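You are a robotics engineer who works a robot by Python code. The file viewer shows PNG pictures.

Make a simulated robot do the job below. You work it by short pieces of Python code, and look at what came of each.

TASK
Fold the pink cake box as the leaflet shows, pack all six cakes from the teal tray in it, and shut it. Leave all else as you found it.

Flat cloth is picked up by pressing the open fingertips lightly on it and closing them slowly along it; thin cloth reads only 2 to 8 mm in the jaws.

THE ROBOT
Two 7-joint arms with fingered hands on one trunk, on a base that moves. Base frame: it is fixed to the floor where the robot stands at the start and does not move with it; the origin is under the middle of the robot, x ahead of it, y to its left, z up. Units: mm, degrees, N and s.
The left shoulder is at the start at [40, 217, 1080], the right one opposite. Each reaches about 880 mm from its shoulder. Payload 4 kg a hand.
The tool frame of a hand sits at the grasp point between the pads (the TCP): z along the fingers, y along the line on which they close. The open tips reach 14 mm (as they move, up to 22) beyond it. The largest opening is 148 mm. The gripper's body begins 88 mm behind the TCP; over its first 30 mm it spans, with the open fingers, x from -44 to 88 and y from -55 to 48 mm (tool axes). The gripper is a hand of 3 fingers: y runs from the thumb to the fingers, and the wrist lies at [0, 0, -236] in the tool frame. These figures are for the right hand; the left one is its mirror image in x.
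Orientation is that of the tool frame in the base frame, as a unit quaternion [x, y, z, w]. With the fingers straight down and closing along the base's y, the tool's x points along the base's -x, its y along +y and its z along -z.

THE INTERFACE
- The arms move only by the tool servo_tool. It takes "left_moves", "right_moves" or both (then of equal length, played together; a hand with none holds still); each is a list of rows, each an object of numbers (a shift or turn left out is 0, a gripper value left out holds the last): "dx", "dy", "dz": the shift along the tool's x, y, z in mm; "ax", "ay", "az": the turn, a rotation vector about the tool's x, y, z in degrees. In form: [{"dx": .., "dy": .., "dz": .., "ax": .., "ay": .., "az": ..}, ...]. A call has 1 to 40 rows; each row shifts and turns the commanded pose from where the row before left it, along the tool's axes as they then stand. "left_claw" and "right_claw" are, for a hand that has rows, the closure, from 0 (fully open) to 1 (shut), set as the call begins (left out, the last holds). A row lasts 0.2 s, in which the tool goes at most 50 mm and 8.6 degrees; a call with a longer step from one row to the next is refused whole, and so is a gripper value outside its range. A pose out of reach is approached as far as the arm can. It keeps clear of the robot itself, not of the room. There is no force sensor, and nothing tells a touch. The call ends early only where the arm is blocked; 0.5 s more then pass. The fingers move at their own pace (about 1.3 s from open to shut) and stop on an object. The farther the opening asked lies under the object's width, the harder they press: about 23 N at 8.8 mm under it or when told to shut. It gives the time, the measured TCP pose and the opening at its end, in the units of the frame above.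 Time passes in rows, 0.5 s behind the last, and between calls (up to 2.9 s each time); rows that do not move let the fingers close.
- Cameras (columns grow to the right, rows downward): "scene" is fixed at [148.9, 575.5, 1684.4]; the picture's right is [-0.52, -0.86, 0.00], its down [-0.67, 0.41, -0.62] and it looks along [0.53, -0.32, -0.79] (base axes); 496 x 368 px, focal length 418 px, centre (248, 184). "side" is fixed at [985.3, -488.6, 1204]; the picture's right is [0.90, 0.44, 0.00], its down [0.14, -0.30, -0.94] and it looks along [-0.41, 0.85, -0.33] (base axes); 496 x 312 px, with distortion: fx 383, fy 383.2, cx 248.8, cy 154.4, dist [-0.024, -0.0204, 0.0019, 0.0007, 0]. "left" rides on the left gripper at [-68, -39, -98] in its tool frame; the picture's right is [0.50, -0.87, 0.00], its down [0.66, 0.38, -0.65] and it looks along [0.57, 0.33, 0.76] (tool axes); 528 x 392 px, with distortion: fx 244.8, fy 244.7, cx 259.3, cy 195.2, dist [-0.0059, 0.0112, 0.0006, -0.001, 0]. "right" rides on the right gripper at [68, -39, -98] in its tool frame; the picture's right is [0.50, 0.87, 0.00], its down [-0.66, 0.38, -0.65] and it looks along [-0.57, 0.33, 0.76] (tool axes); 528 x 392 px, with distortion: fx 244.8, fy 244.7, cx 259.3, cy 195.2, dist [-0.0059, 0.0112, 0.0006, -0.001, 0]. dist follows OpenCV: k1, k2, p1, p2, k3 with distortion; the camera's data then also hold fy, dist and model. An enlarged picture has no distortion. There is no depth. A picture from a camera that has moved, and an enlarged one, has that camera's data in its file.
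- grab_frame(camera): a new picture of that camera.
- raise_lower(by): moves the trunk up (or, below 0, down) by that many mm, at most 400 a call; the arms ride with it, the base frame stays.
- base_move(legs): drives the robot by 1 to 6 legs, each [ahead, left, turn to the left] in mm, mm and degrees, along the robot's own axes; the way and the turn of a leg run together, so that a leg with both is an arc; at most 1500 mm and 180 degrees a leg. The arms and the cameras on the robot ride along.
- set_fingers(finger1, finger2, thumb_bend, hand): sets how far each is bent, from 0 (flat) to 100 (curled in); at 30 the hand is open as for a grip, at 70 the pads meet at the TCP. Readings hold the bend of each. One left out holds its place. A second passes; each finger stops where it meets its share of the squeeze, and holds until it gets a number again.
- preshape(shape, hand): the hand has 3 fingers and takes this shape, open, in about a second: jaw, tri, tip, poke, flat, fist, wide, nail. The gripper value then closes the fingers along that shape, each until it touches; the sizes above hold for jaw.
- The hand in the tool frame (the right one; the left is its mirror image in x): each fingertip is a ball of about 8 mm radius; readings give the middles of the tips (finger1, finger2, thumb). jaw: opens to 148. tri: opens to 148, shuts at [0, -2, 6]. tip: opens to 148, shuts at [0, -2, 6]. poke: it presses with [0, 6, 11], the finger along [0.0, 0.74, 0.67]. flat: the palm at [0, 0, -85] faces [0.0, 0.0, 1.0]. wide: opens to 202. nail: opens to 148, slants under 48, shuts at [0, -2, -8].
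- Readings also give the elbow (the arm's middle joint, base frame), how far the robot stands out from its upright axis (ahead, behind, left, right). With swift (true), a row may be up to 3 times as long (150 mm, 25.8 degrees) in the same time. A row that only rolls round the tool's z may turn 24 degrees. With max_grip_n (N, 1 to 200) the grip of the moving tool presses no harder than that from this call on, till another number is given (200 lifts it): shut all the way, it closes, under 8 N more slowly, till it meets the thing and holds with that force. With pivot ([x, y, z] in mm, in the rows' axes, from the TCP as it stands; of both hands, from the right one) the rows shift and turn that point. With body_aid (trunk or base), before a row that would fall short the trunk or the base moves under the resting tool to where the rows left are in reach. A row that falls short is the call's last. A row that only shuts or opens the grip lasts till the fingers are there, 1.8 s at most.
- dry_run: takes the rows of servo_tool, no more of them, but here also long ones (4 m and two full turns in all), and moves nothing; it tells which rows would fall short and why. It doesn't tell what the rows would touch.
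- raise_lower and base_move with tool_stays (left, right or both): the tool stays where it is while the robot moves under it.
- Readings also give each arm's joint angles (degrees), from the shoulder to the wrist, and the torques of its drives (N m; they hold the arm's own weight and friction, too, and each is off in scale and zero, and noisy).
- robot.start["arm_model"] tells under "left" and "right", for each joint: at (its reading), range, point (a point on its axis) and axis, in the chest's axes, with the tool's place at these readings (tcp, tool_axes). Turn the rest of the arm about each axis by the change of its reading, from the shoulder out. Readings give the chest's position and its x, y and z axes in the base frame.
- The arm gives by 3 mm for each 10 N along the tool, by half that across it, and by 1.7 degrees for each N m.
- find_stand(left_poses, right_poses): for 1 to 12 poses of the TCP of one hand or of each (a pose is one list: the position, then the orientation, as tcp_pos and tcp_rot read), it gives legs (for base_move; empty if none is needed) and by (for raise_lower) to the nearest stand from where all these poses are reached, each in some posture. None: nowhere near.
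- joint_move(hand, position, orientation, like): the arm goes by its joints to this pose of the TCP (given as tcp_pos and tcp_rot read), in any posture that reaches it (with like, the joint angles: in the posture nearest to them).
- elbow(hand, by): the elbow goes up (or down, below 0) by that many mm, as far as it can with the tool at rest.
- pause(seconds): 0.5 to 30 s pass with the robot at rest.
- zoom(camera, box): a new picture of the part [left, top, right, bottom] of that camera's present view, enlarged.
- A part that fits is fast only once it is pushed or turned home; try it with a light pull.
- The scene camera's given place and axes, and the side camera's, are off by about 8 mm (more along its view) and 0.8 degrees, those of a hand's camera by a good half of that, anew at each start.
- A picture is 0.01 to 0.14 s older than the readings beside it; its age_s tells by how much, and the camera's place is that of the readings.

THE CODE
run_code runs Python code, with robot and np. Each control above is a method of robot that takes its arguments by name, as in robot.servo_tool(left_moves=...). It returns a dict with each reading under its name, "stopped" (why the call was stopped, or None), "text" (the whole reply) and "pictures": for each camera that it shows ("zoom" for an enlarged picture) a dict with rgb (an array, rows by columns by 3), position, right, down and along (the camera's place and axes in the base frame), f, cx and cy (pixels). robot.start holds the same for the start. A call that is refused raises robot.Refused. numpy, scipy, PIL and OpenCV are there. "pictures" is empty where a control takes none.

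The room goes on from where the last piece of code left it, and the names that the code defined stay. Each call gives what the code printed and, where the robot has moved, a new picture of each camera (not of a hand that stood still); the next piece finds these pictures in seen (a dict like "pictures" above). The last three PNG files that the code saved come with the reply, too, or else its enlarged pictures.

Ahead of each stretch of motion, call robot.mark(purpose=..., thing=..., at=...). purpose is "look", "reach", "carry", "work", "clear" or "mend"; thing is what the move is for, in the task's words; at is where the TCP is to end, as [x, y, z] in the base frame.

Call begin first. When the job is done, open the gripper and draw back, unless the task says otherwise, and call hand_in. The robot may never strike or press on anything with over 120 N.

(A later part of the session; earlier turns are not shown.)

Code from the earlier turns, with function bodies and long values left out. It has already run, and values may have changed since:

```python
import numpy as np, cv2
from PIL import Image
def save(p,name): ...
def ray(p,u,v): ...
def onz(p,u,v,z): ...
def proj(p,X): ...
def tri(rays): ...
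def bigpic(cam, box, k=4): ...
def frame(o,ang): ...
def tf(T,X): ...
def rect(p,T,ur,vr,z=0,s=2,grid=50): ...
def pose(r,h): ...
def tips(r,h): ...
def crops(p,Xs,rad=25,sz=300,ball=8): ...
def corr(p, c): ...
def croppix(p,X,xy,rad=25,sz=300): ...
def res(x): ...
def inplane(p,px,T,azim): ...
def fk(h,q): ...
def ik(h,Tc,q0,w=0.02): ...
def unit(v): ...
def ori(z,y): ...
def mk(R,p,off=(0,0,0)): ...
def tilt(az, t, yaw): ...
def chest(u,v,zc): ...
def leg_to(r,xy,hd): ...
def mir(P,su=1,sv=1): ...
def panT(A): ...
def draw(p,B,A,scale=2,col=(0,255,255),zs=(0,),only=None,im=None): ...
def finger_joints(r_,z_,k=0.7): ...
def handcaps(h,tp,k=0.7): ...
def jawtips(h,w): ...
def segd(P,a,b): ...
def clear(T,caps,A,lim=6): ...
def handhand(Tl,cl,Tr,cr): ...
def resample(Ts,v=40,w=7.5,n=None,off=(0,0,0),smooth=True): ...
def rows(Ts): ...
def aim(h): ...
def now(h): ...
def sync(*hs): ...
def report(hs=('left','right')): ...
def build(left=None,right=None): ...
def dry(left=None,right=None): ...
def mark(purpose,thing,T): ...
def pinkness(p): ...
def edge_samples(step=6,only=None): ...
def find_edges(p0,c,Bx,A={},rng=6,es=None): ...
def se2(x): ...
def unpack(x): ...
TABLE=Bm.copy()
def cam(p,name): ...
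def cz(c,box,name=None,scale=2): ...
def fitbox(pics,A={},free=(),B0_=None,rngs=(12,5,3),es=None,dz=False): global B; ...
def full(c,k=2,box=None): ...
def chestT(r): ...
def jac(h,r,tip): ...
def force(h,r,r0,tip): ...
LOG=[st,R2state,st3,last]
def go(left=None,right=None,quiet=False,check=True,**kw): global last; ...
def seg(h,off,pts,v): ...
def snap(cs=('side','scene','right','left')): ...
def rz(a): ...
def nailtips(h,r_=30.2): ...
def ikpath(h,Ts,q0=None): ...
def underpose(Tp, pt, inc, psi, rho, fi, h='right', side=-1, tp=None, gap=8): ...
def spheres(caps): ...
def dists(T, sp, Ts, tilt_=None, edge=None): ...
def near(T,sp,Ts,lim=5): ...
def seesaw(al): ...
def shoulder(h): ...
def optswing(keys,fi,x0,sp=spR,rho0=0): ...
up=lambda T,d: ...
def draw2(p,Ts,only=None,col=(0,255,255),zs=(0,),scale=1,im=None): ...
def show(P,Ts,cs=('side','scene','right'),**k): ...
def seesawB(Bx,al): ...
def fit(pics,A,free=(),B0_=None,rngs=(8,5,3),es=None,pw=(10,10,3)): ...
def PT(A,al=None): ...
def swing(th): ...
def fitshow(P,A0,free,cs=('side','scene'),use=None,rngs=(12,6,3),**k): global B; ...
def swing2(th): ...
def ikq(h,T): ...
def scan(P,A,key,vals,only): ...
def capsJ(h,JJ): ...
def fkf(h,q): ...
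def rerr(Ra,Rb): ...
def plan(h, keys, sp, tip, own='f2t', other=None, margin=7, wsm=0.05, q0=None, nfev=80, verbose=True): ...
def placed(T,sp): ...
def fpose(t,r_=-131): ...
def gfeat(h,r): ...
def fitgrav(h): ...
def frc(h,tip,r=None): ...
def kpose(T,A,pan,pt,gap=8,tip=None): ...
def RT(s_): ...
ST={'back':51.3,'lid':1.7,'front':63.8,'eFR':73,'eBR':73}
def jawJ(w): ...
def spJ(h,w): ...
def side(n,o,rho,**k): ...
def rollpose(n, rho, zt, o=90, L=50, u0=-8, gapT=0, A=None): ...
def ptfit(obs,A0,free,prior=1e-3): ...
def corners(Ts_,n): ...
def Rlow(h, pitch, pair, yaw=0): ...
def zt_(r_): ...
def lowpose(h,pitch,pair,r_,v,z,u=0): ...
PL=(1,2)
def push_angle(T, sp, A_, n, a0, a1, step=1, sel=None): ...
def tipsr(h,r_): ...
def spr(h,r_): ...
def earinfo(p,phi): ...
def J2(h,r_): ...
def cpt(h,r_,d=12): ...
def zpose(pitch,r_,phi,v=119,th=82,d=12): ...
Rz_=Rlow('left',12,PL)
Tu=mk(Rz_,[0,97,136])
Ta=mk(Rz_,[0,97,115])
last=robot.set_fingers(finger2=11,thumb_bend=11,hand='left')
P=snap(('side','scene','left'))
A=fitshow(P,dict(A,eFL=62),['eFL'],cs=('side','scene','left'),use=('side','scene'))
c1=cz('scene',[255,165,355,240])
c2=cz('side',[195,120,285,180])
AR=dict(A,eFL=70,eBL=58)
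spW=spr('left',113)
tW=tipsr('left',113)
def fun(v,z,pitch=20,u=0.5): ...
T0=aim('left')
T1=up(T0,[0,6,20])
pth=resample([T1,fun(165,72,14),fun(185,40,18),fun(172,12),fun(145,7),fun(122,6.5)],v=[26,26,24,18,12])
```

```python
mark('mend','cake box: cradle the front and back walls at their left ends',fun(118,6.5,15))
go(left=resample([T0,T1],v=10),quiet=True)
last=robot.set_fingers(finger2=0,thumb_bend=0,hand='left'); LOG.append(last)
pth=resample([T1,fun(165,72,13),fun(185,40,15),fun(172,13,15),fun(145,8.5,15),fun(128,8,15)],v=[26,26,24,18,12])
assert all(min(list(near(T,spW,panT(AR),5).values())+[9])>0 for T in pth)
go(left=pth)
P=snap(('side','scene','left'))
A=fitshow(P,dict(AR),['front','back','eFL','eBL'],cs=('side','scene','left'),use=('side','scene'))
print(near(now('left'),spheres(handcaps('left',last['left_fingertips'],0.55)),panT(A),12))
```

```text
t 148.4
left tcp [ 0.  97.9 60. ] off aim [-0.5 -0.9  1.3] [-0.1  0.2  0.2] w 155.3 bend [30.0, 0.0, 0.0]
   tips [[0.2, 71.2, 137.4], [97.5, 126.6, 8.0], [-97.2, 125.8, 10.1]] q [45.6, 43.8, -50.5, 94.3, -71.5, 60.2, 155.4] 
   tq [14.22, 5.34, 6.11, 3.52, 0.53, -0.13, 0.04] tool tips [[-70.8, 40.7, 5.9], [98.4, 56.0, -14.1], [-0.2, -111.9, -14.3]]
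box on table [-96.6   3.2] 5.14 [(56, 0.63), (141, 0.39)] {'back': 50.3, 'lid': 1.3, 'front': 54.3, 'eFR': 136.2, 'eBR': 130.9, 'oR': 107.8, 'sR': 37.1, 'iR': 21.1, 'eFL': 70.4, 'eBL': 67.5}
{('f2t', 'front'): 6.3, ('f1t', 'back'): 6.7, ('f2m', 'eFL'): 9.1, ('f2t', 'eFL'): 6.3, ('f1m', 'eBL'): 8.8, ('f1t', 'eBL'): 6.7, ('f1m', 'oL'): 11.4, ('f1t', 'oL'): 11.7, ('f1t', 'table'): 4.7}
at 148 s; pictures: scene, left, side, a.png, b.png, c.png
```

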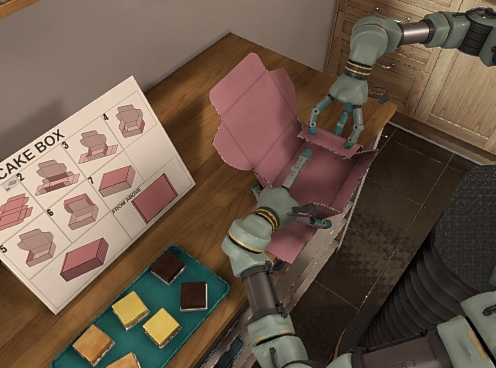

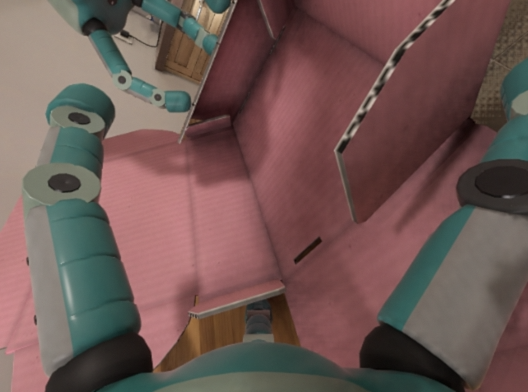

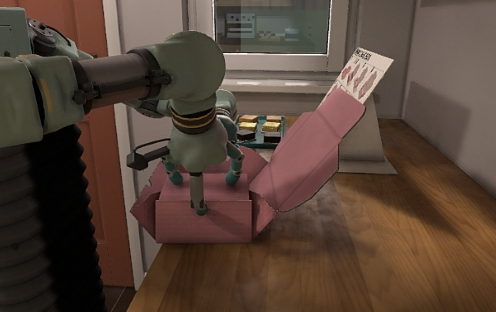

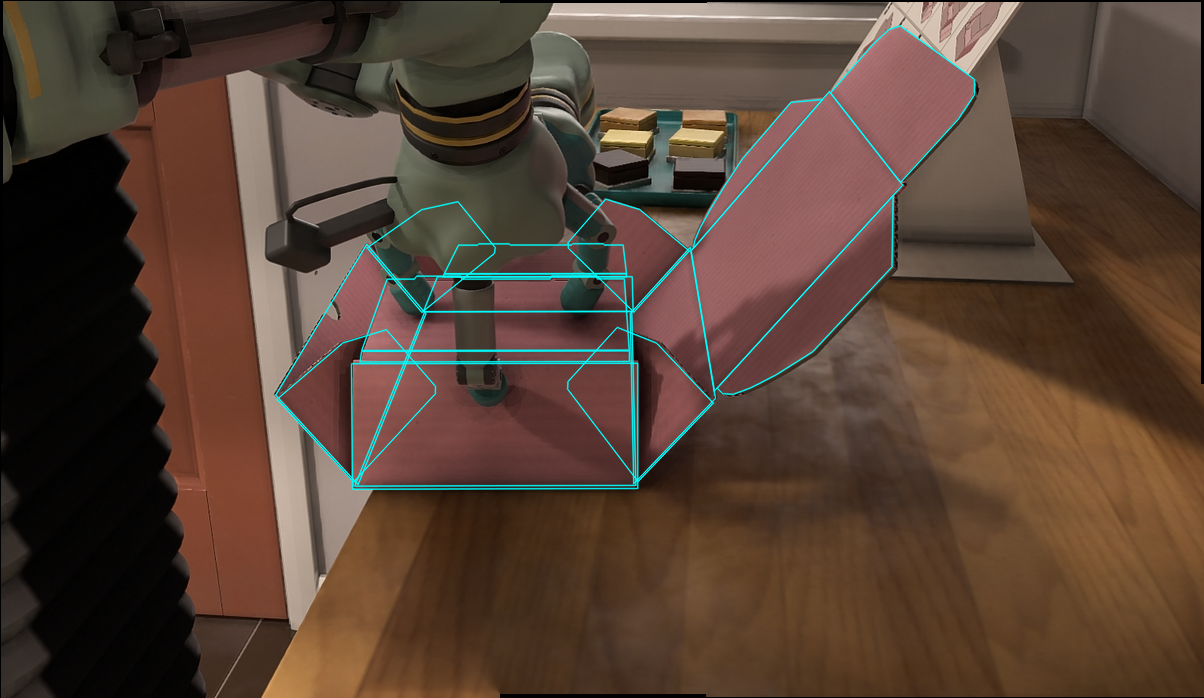

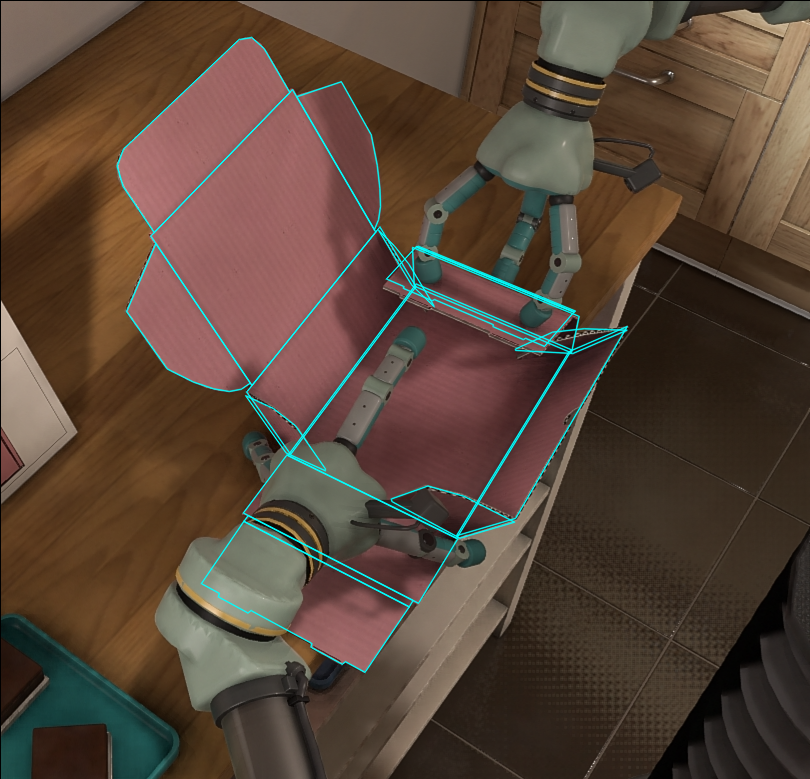

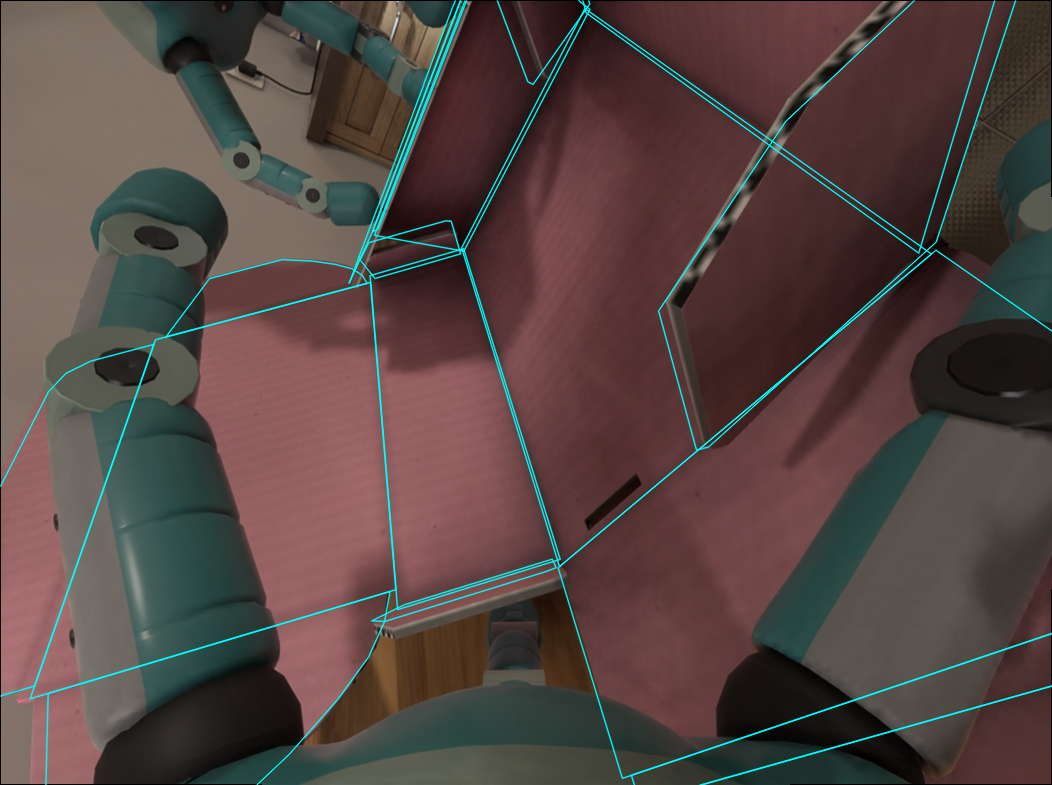

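```python
ST.update(front=54.3,back=50.3,eFL=70,eBL=67,eFR=75,eBR=75); AR=dict(A)
keys=[(100,50,42,6),(88,32,38,4),(78,28,34,2),(70,28,31,0)]
RS=[]
for o,rho,zt,g in keys:
    T,w=rollpose('R',rho,zt,o=o,gapT=g,u0=-4,L=48); RS.append(T); print(o,rho,round(w),tf(T,jawtips('right',106)).round(0).tolist(),T[:3,2].round(2),near(T,spJ('right',106),panT(side('R',o,rho)),3))
print(tf(aim('right'),jawtips('right',106)).round(0).tolist())
for rho,zt in [(28,30),(45,30),(68,30),(90,30),(112,28),(135,26),(160,22),(180,19)]:
    T,w=rollpose('R',rho,zt,o=90,u0=-2); print(rho,zt,round(w),tf(T,jawtips('right',w)).round(0).tolist(),T[:3,2].round(2),near(T,spJ('right',w),panT(side('R',90,rho,front=90,back=90,eFR=90,eBR=90)),4))
```

```text
100 50 96 [[-57.0, -62.0, 105.0], [49.0, -62.0, 105.0], [-4.0, -128.0, 41.0]] [ 0.    0.7  -0.71] {('f0t', 'iR'): 0.6, ('f1t', 'iR'): 0.6}
88 32 100 [[-57.0, -101.0, 121.0], [49.0, -101.0, 121.0], [-4.0, -132.0, 35.0]] [ 0.    0.94 -0.34] {('f0t', 'iR'): 0.3, ('f1t', 'iR'): 0.3}
78 28 104 [[-57.0, -126.0, 121.0], [49.0, -126.0, 121.0], [-4.0, -135.0, 30.0]] [ 0.   1.  -0.1] {('f2t', 'oR'): 2.3, ('f0t', 'iR'): 0.1, ('f1t', 'iR'): 0.1}
70 28 107 [[-57.0, -143.0, 117.0], [49.0, -143.0, 117.0], [-4.0, -137.0, 26.0]] [-0.    1.    0.07] {('f2t', 'oR'): -0.1, ('f0t', 'iR'): -0.0, ('f1t', 'iR'): -0.0}
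[[-58.0, -56.0, 83.0], [48.0, -55.0, 83.0], [-4.0, -137.0, 42.0]]
28 30 111 [[-57.0, -100.0, 121.0], [53.0, -100.0, 121.0], [-2.0, -126.0, 30.0]] [ 0.    0.96 -0.28] {('f2t', 'eFR'): 2.9, ('f2t', 'oR'): -0.0, ('f0t', 'iR'): -0.0, ('f1t', 'iR'): -0.0}
45 30 109 [[-56.0, -85.0, 115.0], [52.0, -85.0, 115.0], [-2.0, -126.0, 30.0]] [ 0.    0.9  -0.43] {('f2t', 'eFR'): 2.9, ('f2t', 'oR'): -0.0, ('f0t', 'iR'): -0.0, ('f1t', 'iR'): -0.0}
68 30 103 [[-53.0, -70.0, 99.0], [49.0, -70.0, 99.0], [-2.0, -126.0, 30.0]] [ 0.    0.78 -0.63] {('f2t', 'eFR'): 2.9, ('f2t', 'oR'): 0.0, ('f0t', 'iR'): -0.0, ('f1t', 'iR'): -0.0}
90 30 93 [[-49.0, -62.0, 81.0], [45.0, -62.0, 81.0], [-2.0, -126.0, 30.0]] [ 0.    0.62 -0.78] {('f2t', 'eFR'): 2.9, ('f2t', 'oR'): 0.0, ('f0t', 'iR'): 0.0, ('f1t', 'iR'): 0.0}
112 28 80 [[-44.0, -61.0, 60.0], [40.0, -61.0, 60.0], [-2.0, -126.0, 28.0]] [ 0.    0.45 -0.9 ] {('f2t', 'eFR'): 2.9, ('f2t', 'oR'): -0.0, ('f0t', 'iR'): 0.0, ('f1t', 'iR'): 0.0}
135 26 63 [[-36.0, -68.0, 40.0], [32.0, -68.0, 40.0], [-2.0, -126.0, 26.0]] [ 0.    0.24 -0.97] {('f2t', 'eFR'): 2.9, ('f2t', 'oR'): 0.0, ('f0t', 'iR'): 0.0, ('f1t', 'iR'): 0.0}
160 22 40 [[-26.0, -84.0, 24.0], [22.0, -84.0, 24.0], [-2.0, -126.0, 22.0]] [ 0.    0.05 -1.  ] {('f2t', 'eFR'): 2.9, ('f2t', 'oR'): -0.0, ('f0t', 'iR'): -0.0, ('f1t', 'iR'): -0.0}
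180 19 18 [[-17.0, -100.0, 16.0], [13.0, -100.0, 16.0], [-2.0, -126.0, 19.0]] [ 0.  -0.1 -1. ] {('f2t', 'eFR'): 2.9, ('f2t', 'oR'): 0.0, ('f0t', 'iR'): -0.0, ('f1t', 'iR'): -0.0}
at 148 s; pictures: none, as the robot has not moved
```

```python
sync('left')
RS=[rollpose('R',rho,zt,o=o,gapT=g,u0=-4,L=48)[0] for o,rho,zt,g in [(100,50,42,6),(89,33,38,4),(80,28,31,0)]]
pr=resample([aim('right')]+RS,v=11,w=5,off=[0,25,6]); 
Tl=up(aim('left'),[0,-9,-2]); pl=resample([aim('left'),Tl],n=3)
mark('mend','cake box: unroll the right side, cradle the walls',RS[-1])
go(left=pl,right=[pr[0]]*2+pr,right_claw=0.28)
print(frc('left',[0,0,-10]),frc('right',[0,-30,6]))
P=snap(('side','scene','left','right'))
A=fitshow(P,dict(AR,oR=80,sR=15,iR=13,eFR=84,eBR=84,front=56,back=52),['front','back','eFL','eBL','oR','sR','iR','eFR','eBR'],cs=('side','scene','left'),use=('side','scene'))
```

```text
t 152.7
left tcp [ 1.1 88.5 58. ] off aim [ 1.  -0.5  0. ] [ 0.1 -0.   0.1] w 155.2 bend [30.0, 3.0, 0.0]
   tips [[1.3, 61.7, 135.4], [96.6, 116.5, 6.2], [-96.2, 116.2, 8.1]] q [45.9, 42.8, -51.1, 94.3, -72.2, 59.2, 156.4] 
   tq [14.34, 4.25, 6.77, 3.05, 0.65, 0.1, -0.1] tool tips [[-70.8, 40.7, 5.9], [97.2, 54.5, -13.2], [-0.2, -111.9, -14.3]]
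right tcp [  -2.4 -129.4   91.2] off aim [1.6 1.8 0.6] [-0.2  0.2 -0.4] w 107.4 bend [41.0, 41.0, 41.0]
   tips [[-55.3, -119.9, 121.6], [51.1, -120.6, 121.1], [-2.5, -130.1, 28.3]] q [55.0, 44.9, -57.9, 72.0, -56.0, 87.9, 63.7] 
   tq [17.28, 5.75, 6.43, 1.9, 1.18, 0.48, -0.02] tool tips [[53.0, 31.0, 5.9], [-53.4, 30.8, 5.9], [-0.1, -62.6, 6.0]]
[-0.3  2.1 -1.1] [ 0.2  1.  -0.8]
box on table [-98.1   5. ] 3.89 [(65, 0.61), (178, 0.55)] {'back': 47.9, 'lid': 1.3, 'front': 58.4, 'eFR': 78.0, 'eBR': 86.6, 'oR': 88.1, 'sR': 10.7, 'iR': 2.8, 'eFL': 73.8, 'eBL': 69.3}
at 153 s; pictures: scene, right, left, side, a.png, b.png, c.png
```

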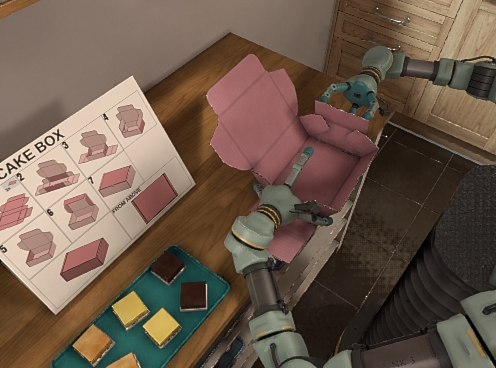

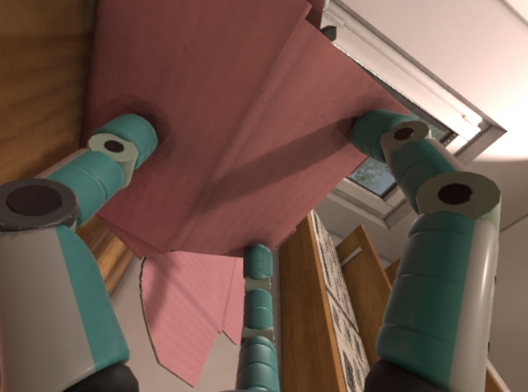

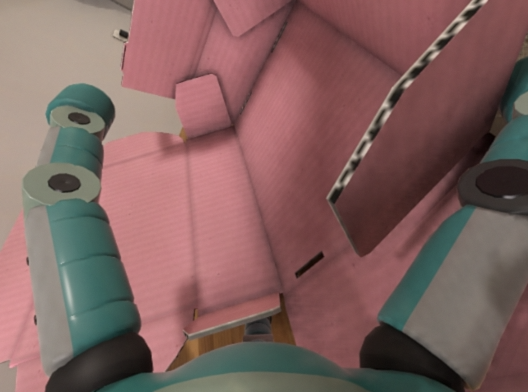

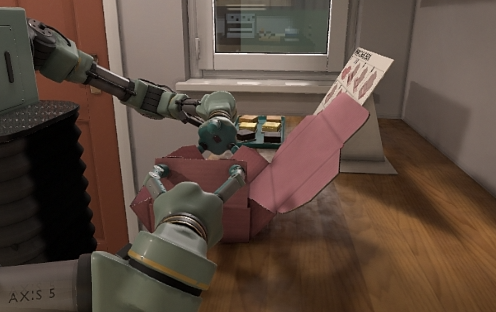

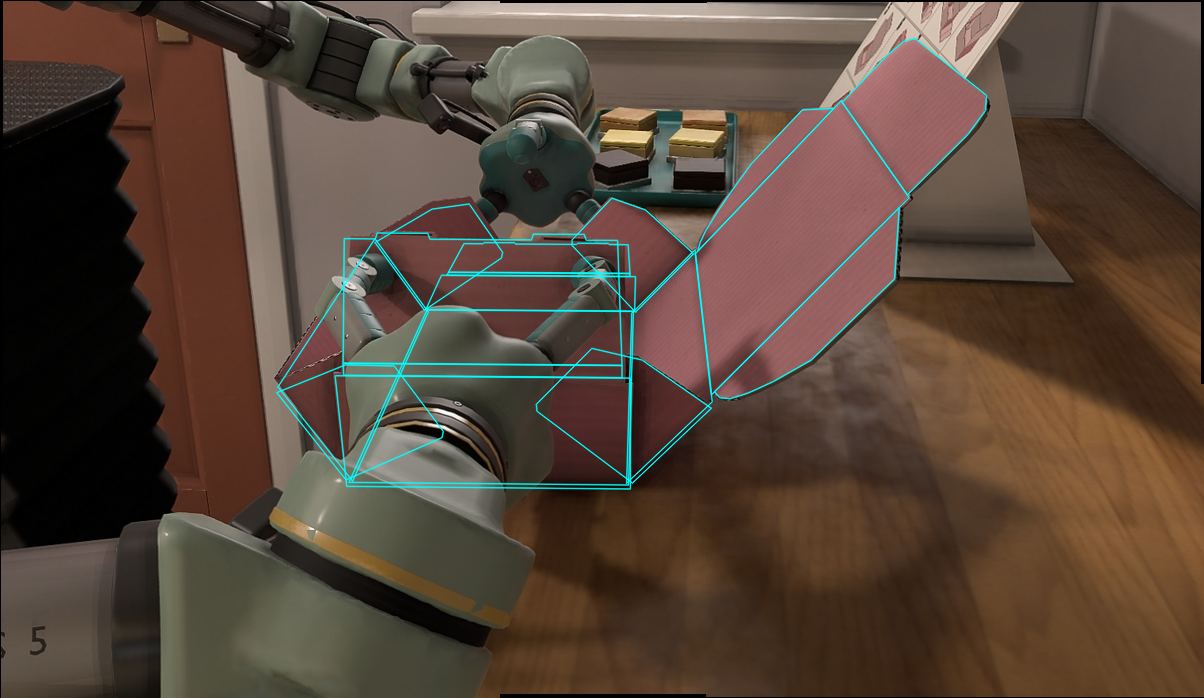

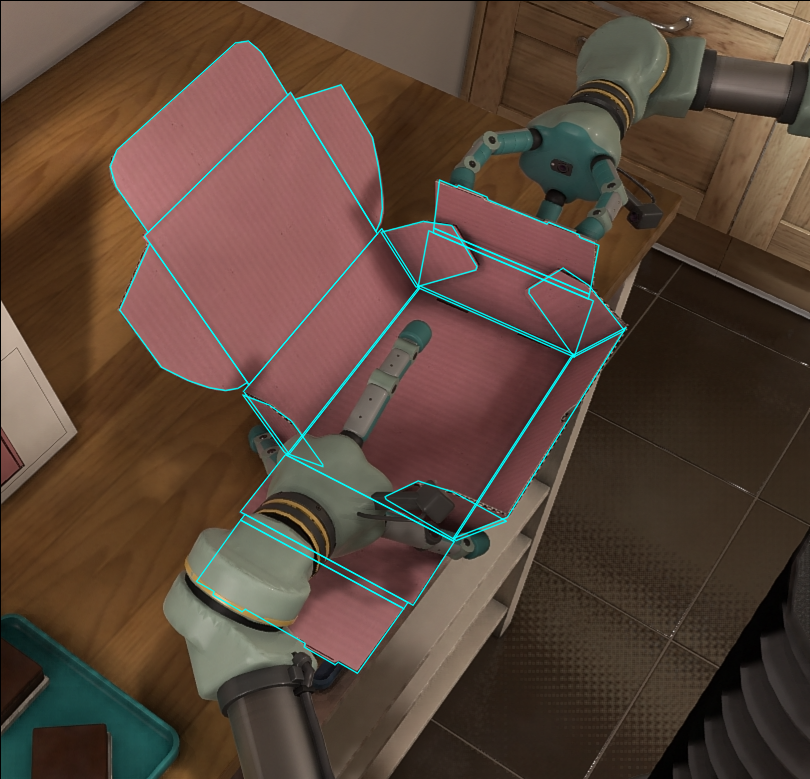

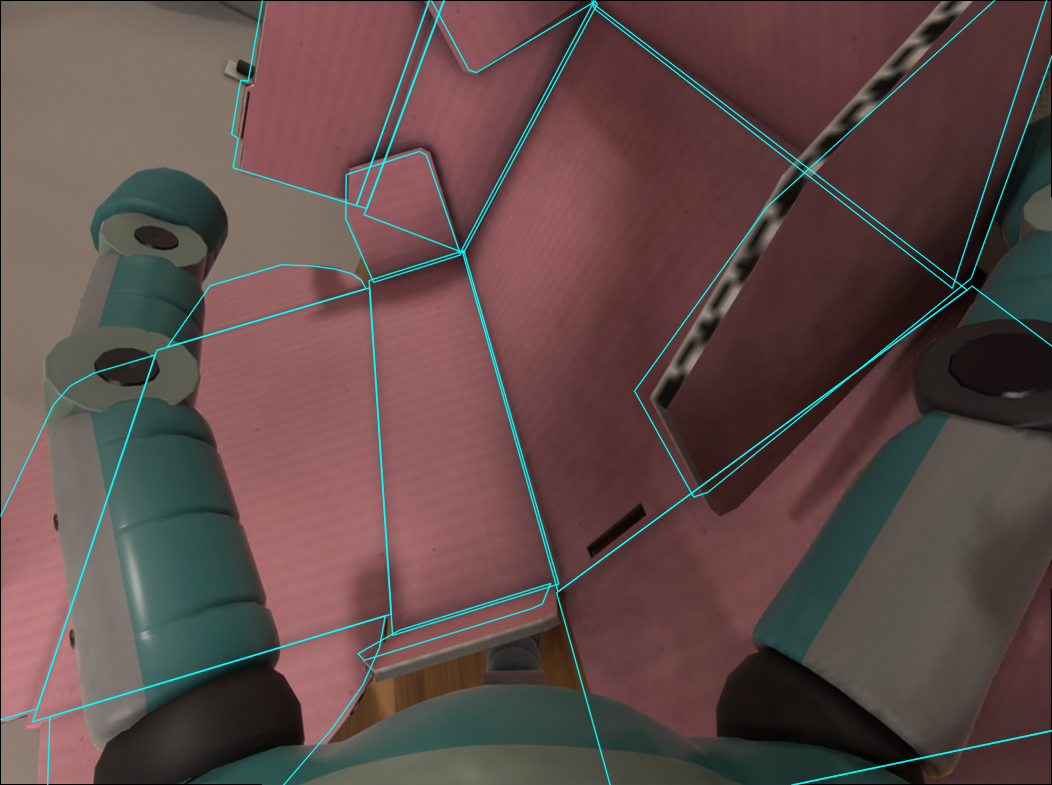

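```python
ST.update(front=55,back=51,eFL=72,eBL=69); AR=side('R',62,24)
t148=jawtips('right',148); sp148=spJ('right',148)
Rr=lambda p: ori([0,np.cos(np.radians(p)),-np.sin(np.radians(p))],[0,0,1])
Tstop=mk(Rr(9),tf(panT(AR)['oR'],[-3,-116.5-34,-11]),t148[2])
print(tf(Tstop,t148).round(0),near(Tstop,sp148,panT(AR),15),ikpath('right',[Tstop]))
print(tf(aim('right'),t148).round(0))
for r_,phi in [(113,52),(103,58),(92,64),(82,70),(65,78),(50,86),(44,90)]:
    T,i_,n_=zpose(12,r_,phi,v=114.5,th=91,d=9); print(r_,phi,T[:3,3].round(1),i_,n_)
```

```text
[[ -74. -122.  146.]
 [  68. -122.  146.]
 [  -3. -141.   24.]] {('f2m', 'oR'): 7.7, ('f2t', 'oR'): 0.0, ('f2m', 'sR'): 13.2, ('f0p', 'iR'): 6.7, ('f0m', 'iR'): 1.3, ('f0t', 'iR'): 10.8, ('f1p', 'iR'): 6.6, ('f1m', 'iR'): -1.1, ('f1t', 'iR'): 10.7} [[ 57.  47. -58.  76. -57.  85.  69.   0.]]
[[ -71. -125.  131.]
 [  71. -121.  131.]
 [   0. -136.    8.]]
113 52 [  0.   82.4 125.4] (78.0, 'f1t', array([ 95., 112.,  76.]), 'L 33') {('f2m', 'eFL'): 1.7, ('f2t', 'eFL'): 0.0, ('f1m', 'eBL'): 1.7, ('f1t', 'eBL'): 0.0}
103 58 [  0.   90.8 123.6] (79.0, 'f1t', array([ 87., 111.,  77.]), 'L 32') {('f2m', 'eFL'): 3.0, ('f2t', 'eFL'): -0.2, ('f1m', 'eBL'): 3.0, ('f1t', 'eBL'): -0.2}
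92 64 [  0.   96.7 120.5] (79.0, 'f1t', array([ 78., 110.,  77.]), 'L 32') {('f2t', 'eFL'): -0.2, ('f1t', 'eBL'): -0.2}
82 70 [  0.  104.2 116.9] (79.0, 'f1t', array([ 70., 110.,  77.]), 'L 33') {('f2t', 'eFL'): -0.3, ('f1t', 'eBL'): -0.3}
65 78 [  0.  104.8 108.7] (76.5, 'f1t', array([ 58., 114.,  76.]), 'L 34') {('f2t', 'eFL'): -0.1, ('f1t', 'eBL'): -0.1}
50 86 [  0.  107.   99.1] (73.0, 'f1t', array([ 47., 114.,  73.]), 'L 35') {('f2m', 'eFL'): 2.7, ('f2t', 'eFL'): -0.2, ('f1m', 'eBL'): 2.7, ('f1t', 'eBL'): -0.2}
44 90 [  0.  107.9  94.1] (70.5, 'f1t', array([ 42., 114.,  71.]), 'L 34') {('f2m', 'eFL'): 1.6, ('f2t', 'eFL'): -0.4, ('f1m', 'eBL'): 1.6, ('f1t', 'eBL'): -0.4}
at 153 s; pictures: none, as the robot has not moved
```

```python
Tstop=mk(Rr(7),tf(panT(side('R',64,24))['oR'],[-3,-116.5-43,-11]),t148[2]); print(tf(Tstop,t148).round(0),near(Tstop,sp148,panT(side('R',64,24)),15))
mark('mend','cake box: ease off the right side wall',Tstop)
go(right=resample([aim('right'),up(aim('right'),[0,-8,16]),Tstop],v=10),right_claw=0.0,quiet=True)
Tl=fun(166,12,20)
go(left=resample([aim('left'),up(aim('left'),[0,14,1]),Tl],v=[8,16]))
P=snap(('side','scene','left'))
A=fitshow(P,dict(side('R',64,24),eFR=75,eBR=75),['front','back','eFL','eBL','oR','sR','iR','eFR','eBR'],cs=('side','scene','left'),use=('side','scene'))
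```

```text
[[ -74. -129.  155.]
 [  68. -129.  155.]
 [  -3. -144.   33.]] {('f2m', 'oR'): 8.9, ('f2t', 'oR'): 0.0, ('f2m', 'sR'): 10.5, ('f2t', 'sR'): 12.1, ('f0m', 'iR'): 10.0, ('f0t', 'iR'): 12.5, ('f1m', 'iR'): 7.9, ('f1t', 'iR'): 11.2, ('f2m', 'iR'): 14.7}
t 155.6
left tcp [ -1.  131.7  60.1] off aim [-1.5 -0.9  0.2] [-0.   0.   0.1] w 155.3 bend [30.0, 2.0, 1.0]
   tips [[-1.0, 98.2, 134.8], [95.4, 164.2, 12.3], [-97.8, 163.6, 12.3]] q [48.7, 47.7, -51.6, 93.6, -73.5, 66.5, 154.1] 
   tq [13.79, 6.38, 6.54, 2.69, 0.6, 0.13, -0.04] tool tips [[-70.8, 40.7, 5.9], [96.7, 55.5, -14.1], [0.1, -111.8, -13.8]]
box on table [-100.1    3.8] 3.58 [(65, 0.24), (187, 0.66)] {'back': 46.1, 'lid': 1.3, 'front': 61.3, 'eFR': 71.3, 'eBR': 83.7, 'eFL': 75.6, 'eBL': 67.9, 'oR': 81.8, 'sR': -0.5, 'iR': -3.5}
at 156 s; pictures: scene, right, left, side, a.png, b.png, c.png
```

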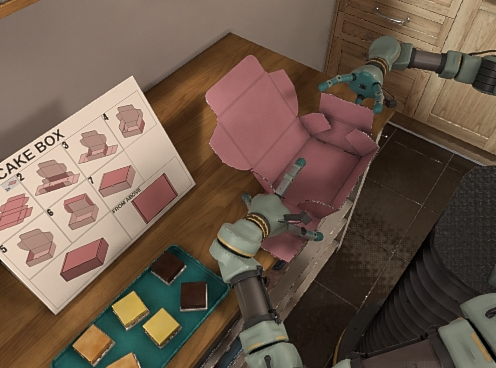

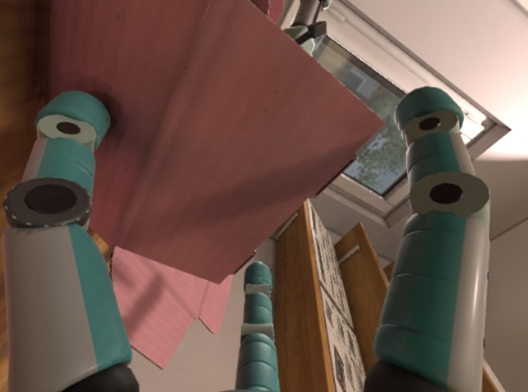

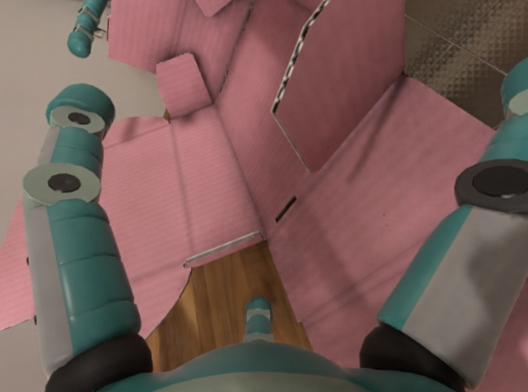

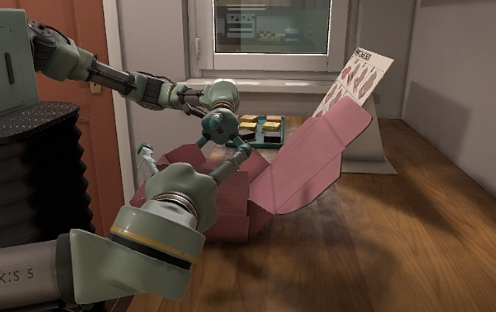

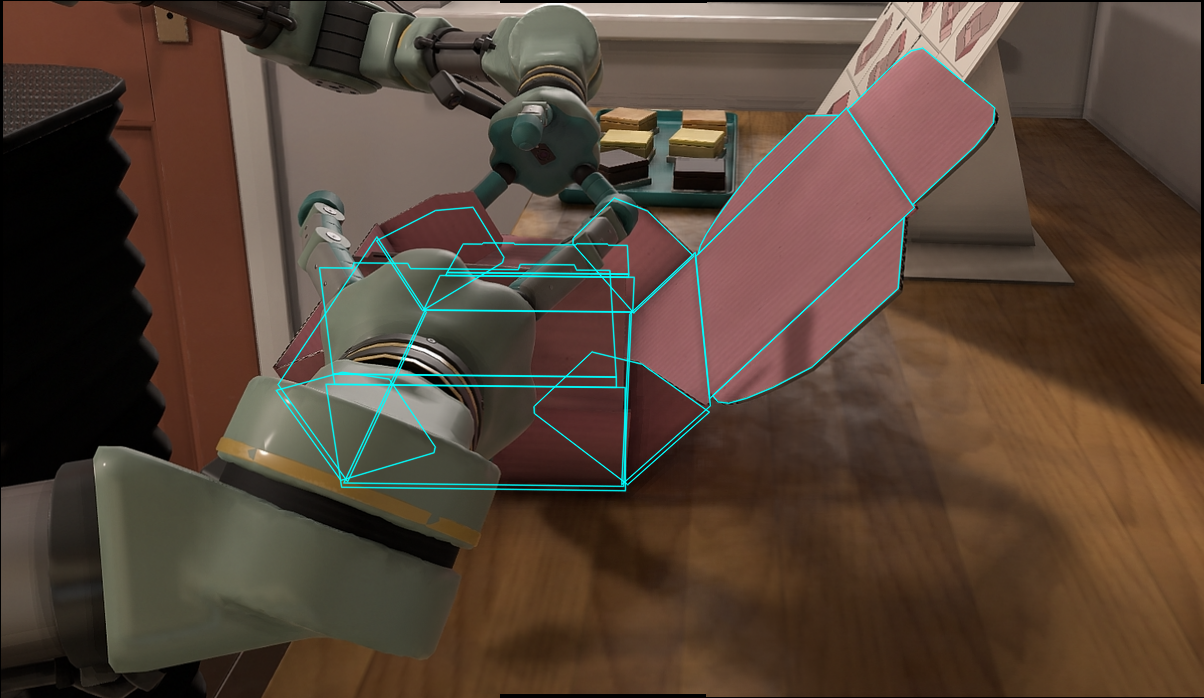

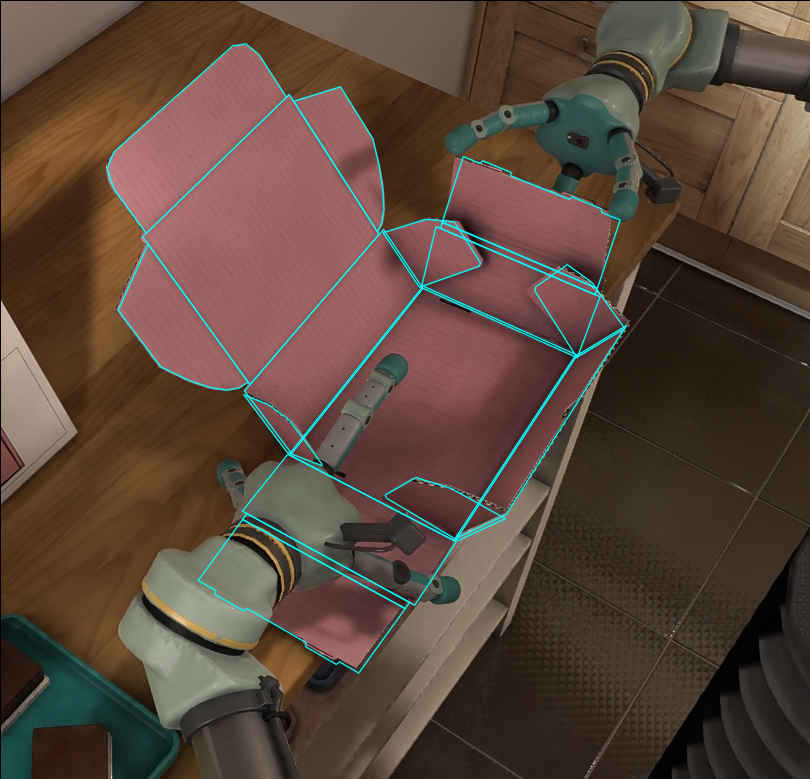

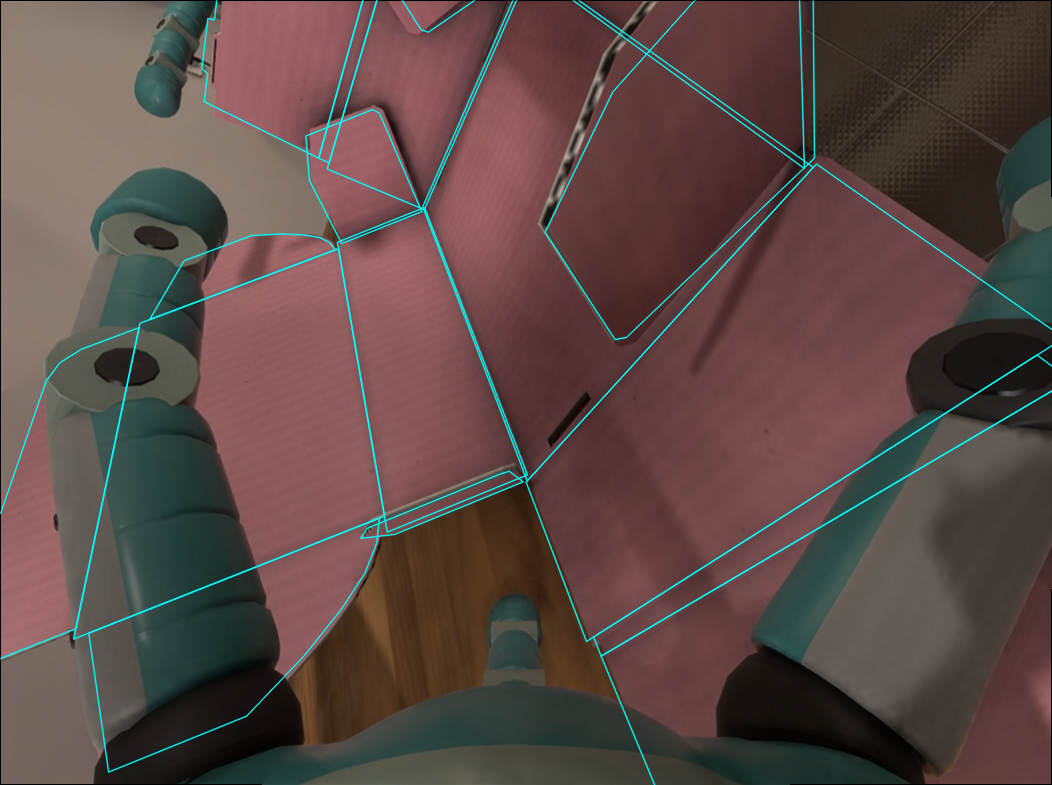

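```python
B=TABLE@se2([-98.1,4.5,3.7])
go(right=resample([aim('right'),up(aim('right'),[0,2,-7])],n=3))
P=snap(('side','scene','left'))
A=fitshow(P,dict(side('R',68,16),eFR=75,eBR=75,back=49,front=56),['front','back','eFL','eBL','oR','sR','iR','eFR','eBR'],cs=('side','scene','left'),use=('side','scene'))
```

```text
t 156.6
right tcp [  -2.8 -137.2  109.6] off aim [-0.3  0.2  1.5] [-0.1  0.1 -0. ] w 147.8 bend [30.0, 29.0, 30.0]
   tips [[-73.5, -126.4, 149.2], [69.2, -126.7, 149.5], [-3.6, -141.1, 28.0]] q [55.9, 47.6, -57.2, 76.4, -55.5, 85.2, 68.1] 
   tq [16.3, 5.36, 6.52, 1.68, 1.1, 0.18, -0.19] tool tips [[70.7, 40.5, 6.0], [-72.0, 41.0, 5.2], [0.6, -81.5, 6.2]]
box on table [-99.3   6.3] 3.55 [(64, 0.71), (206, 0.29)] {'back': 49.5, 'lid': 1.3, 'front': 56.4, 'eFR': 84.0, 'eBR': 80.5, 'eFL': 70.5, 'eBL': 69.8, 'oR': 66.0, 'sR': 11.8, 'iR': 13.8}
at 157 s; pictures: scene, right, side, a.png, b.png, c.png
```

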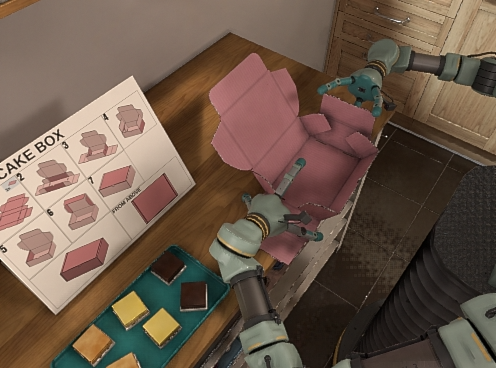

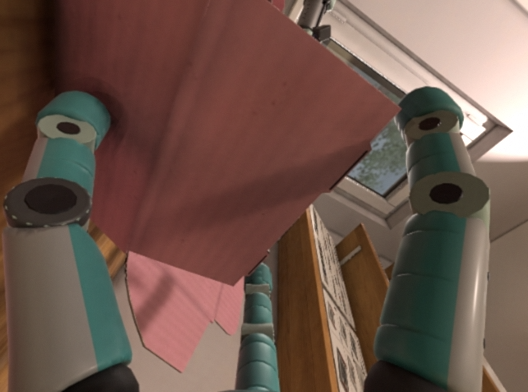

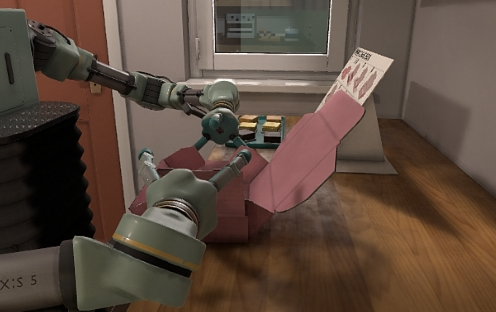

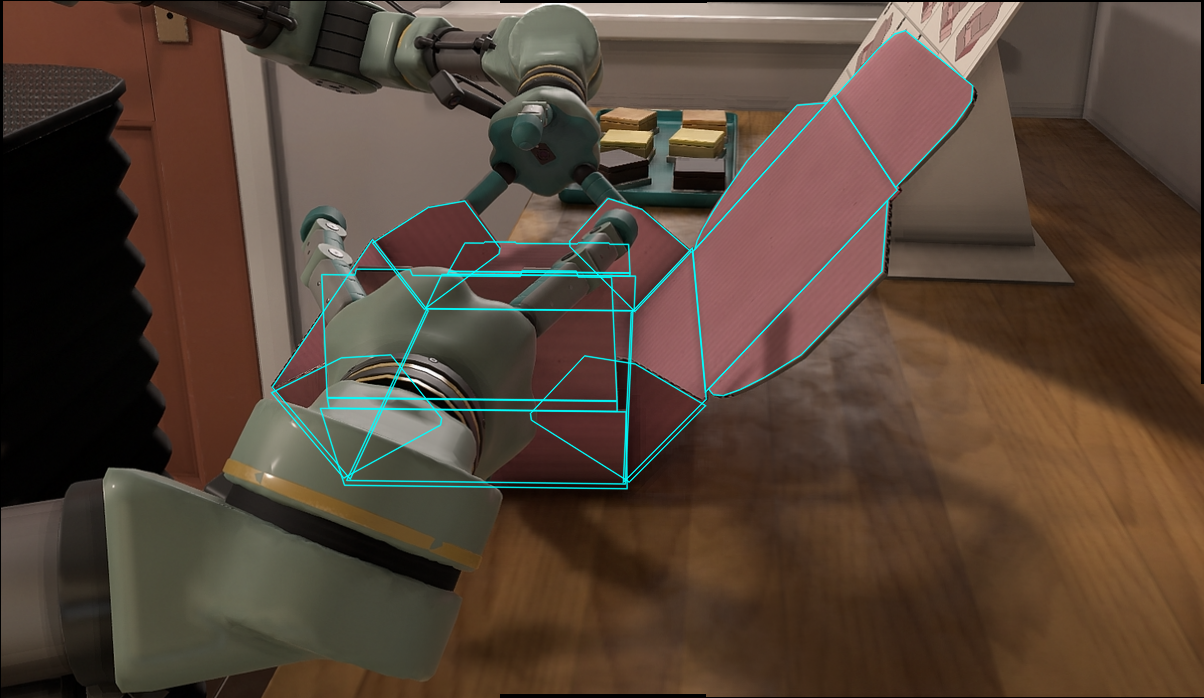

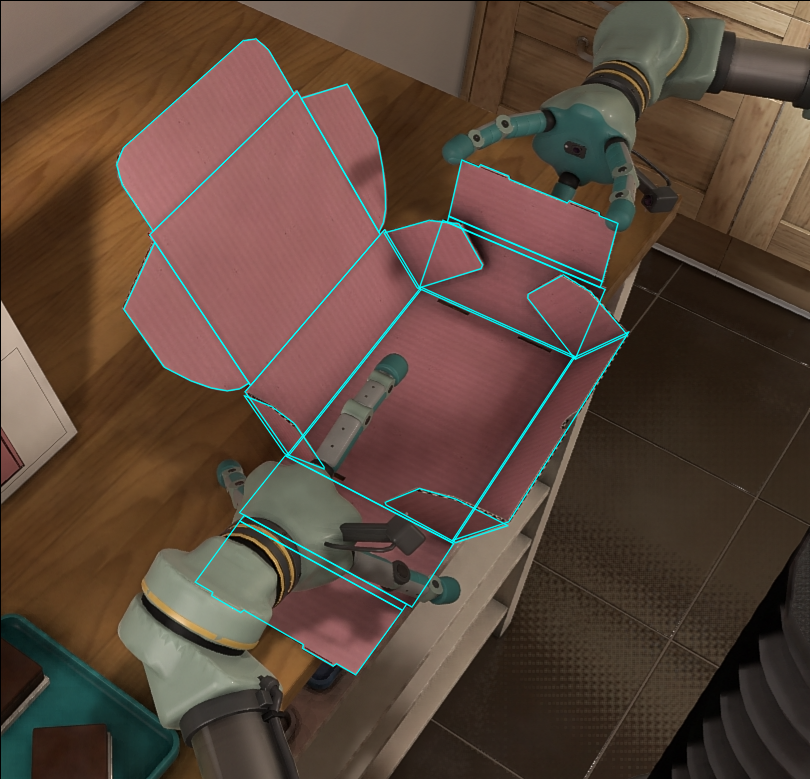

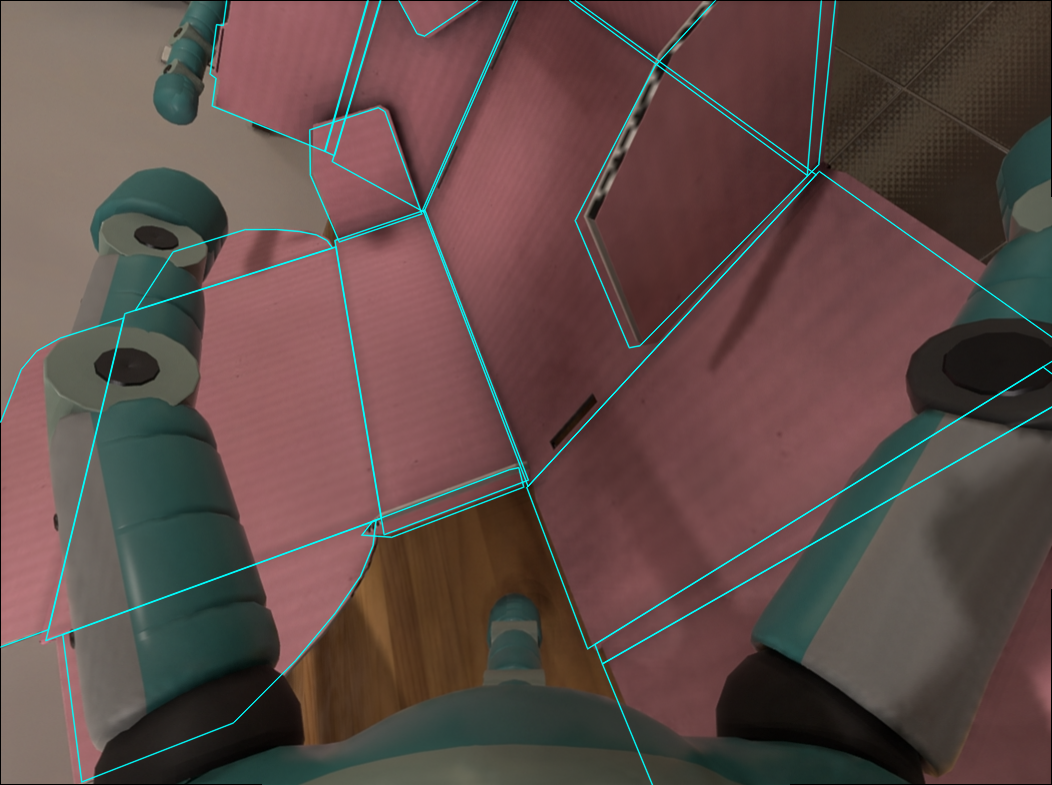

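```python
ST.update(front=56.4,back=49.5,eFL=70,eBL=70,eFR=84,eBR=80.5); AR=dict(A); sync('left','right')
T0=aim('left'); Tc=lowpose('left',20,PL,54,128,44,u=0); Ta=lowpose('left',20,PL,54,71,45)
pth=resample([T0,Tc],n=5)+resample([Tc,Ta],v=12)[1:]
mark('mend','cake box: crease the left ears again',Ta)
go(left=pth,left_claw=0.38)
P=snap(('side','scene','left'))
B=B@se2([0,-7,0])
A=fitshow(P,dict(AR,eFL=134,eBL=134,oR=78),['front','back','eFL','eBL','oR','sR','iR','eFR','eBR'],cs=('side','scene','left'),use=('side','scene'))
report(['left']); print(frc('left',[0,0,6]))
```

```text
t 160.1
left tcp [ 2.5 70.7 73.4] off aim [2.5 3.3 1. ] [0.1 0.1 0.3] w 87.5 bend [46.0, 46.0, 46.0]
   tips [[3.0, 47.5, 119.2], [47.4, 74.2, 46.5], [-42.3, 74.4, 46.7]] q [52.3, 41.9, -54.7, 96.0, -78.2, 60.7, 164.7] 
   tq [14.03, 4.87, 6.67, 2.34, 0.58, -0.03, -0.06] tool tips [[-44.0, 25.7, 6.0], [45.3, 25.8, 6.1], [0.6, -52.0, 5.5]]
box on table [-99.3   5.6] 3.62 [(65, 0.61), (202, 0.3)] {'back': 49.4, 'lid': 1.3, 'front': 56.6, 'eFR': 84.1, 'eBR': 81.3, 'eFL': 134.4, 'eBL': 131.8, 'oR': 66.1, 'sR': 9.6, 'iR': 16.0}
left tcp [ 2.6 71.4 73.4] off aim [2.5 3.3 1. ] [0.1 0.1 0.3] w 87.5 bend [46.0, 46.0, 46.0]
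   tips [[3.1, 48.2, 119.2], [47.6, 74.8, 46.5], [-42.2, 75.1, 46.7]] q [52.3, 41.9, -54.7, 96.0, -78.2, 60.7, 164.7] 
   tq [14.03, 4.87, 6.67, 2.34, 0.58, -0.03, -0.06] tool tips [[-44.0, 25.7, 6.0], [45.3, 25.8, 6.1], [0.6, -52.0, 5.5]]
[ 0.1 -0.3 -0.3]
at 160 s; pictures: scene, left, side, a.png, b.png, c.png
```

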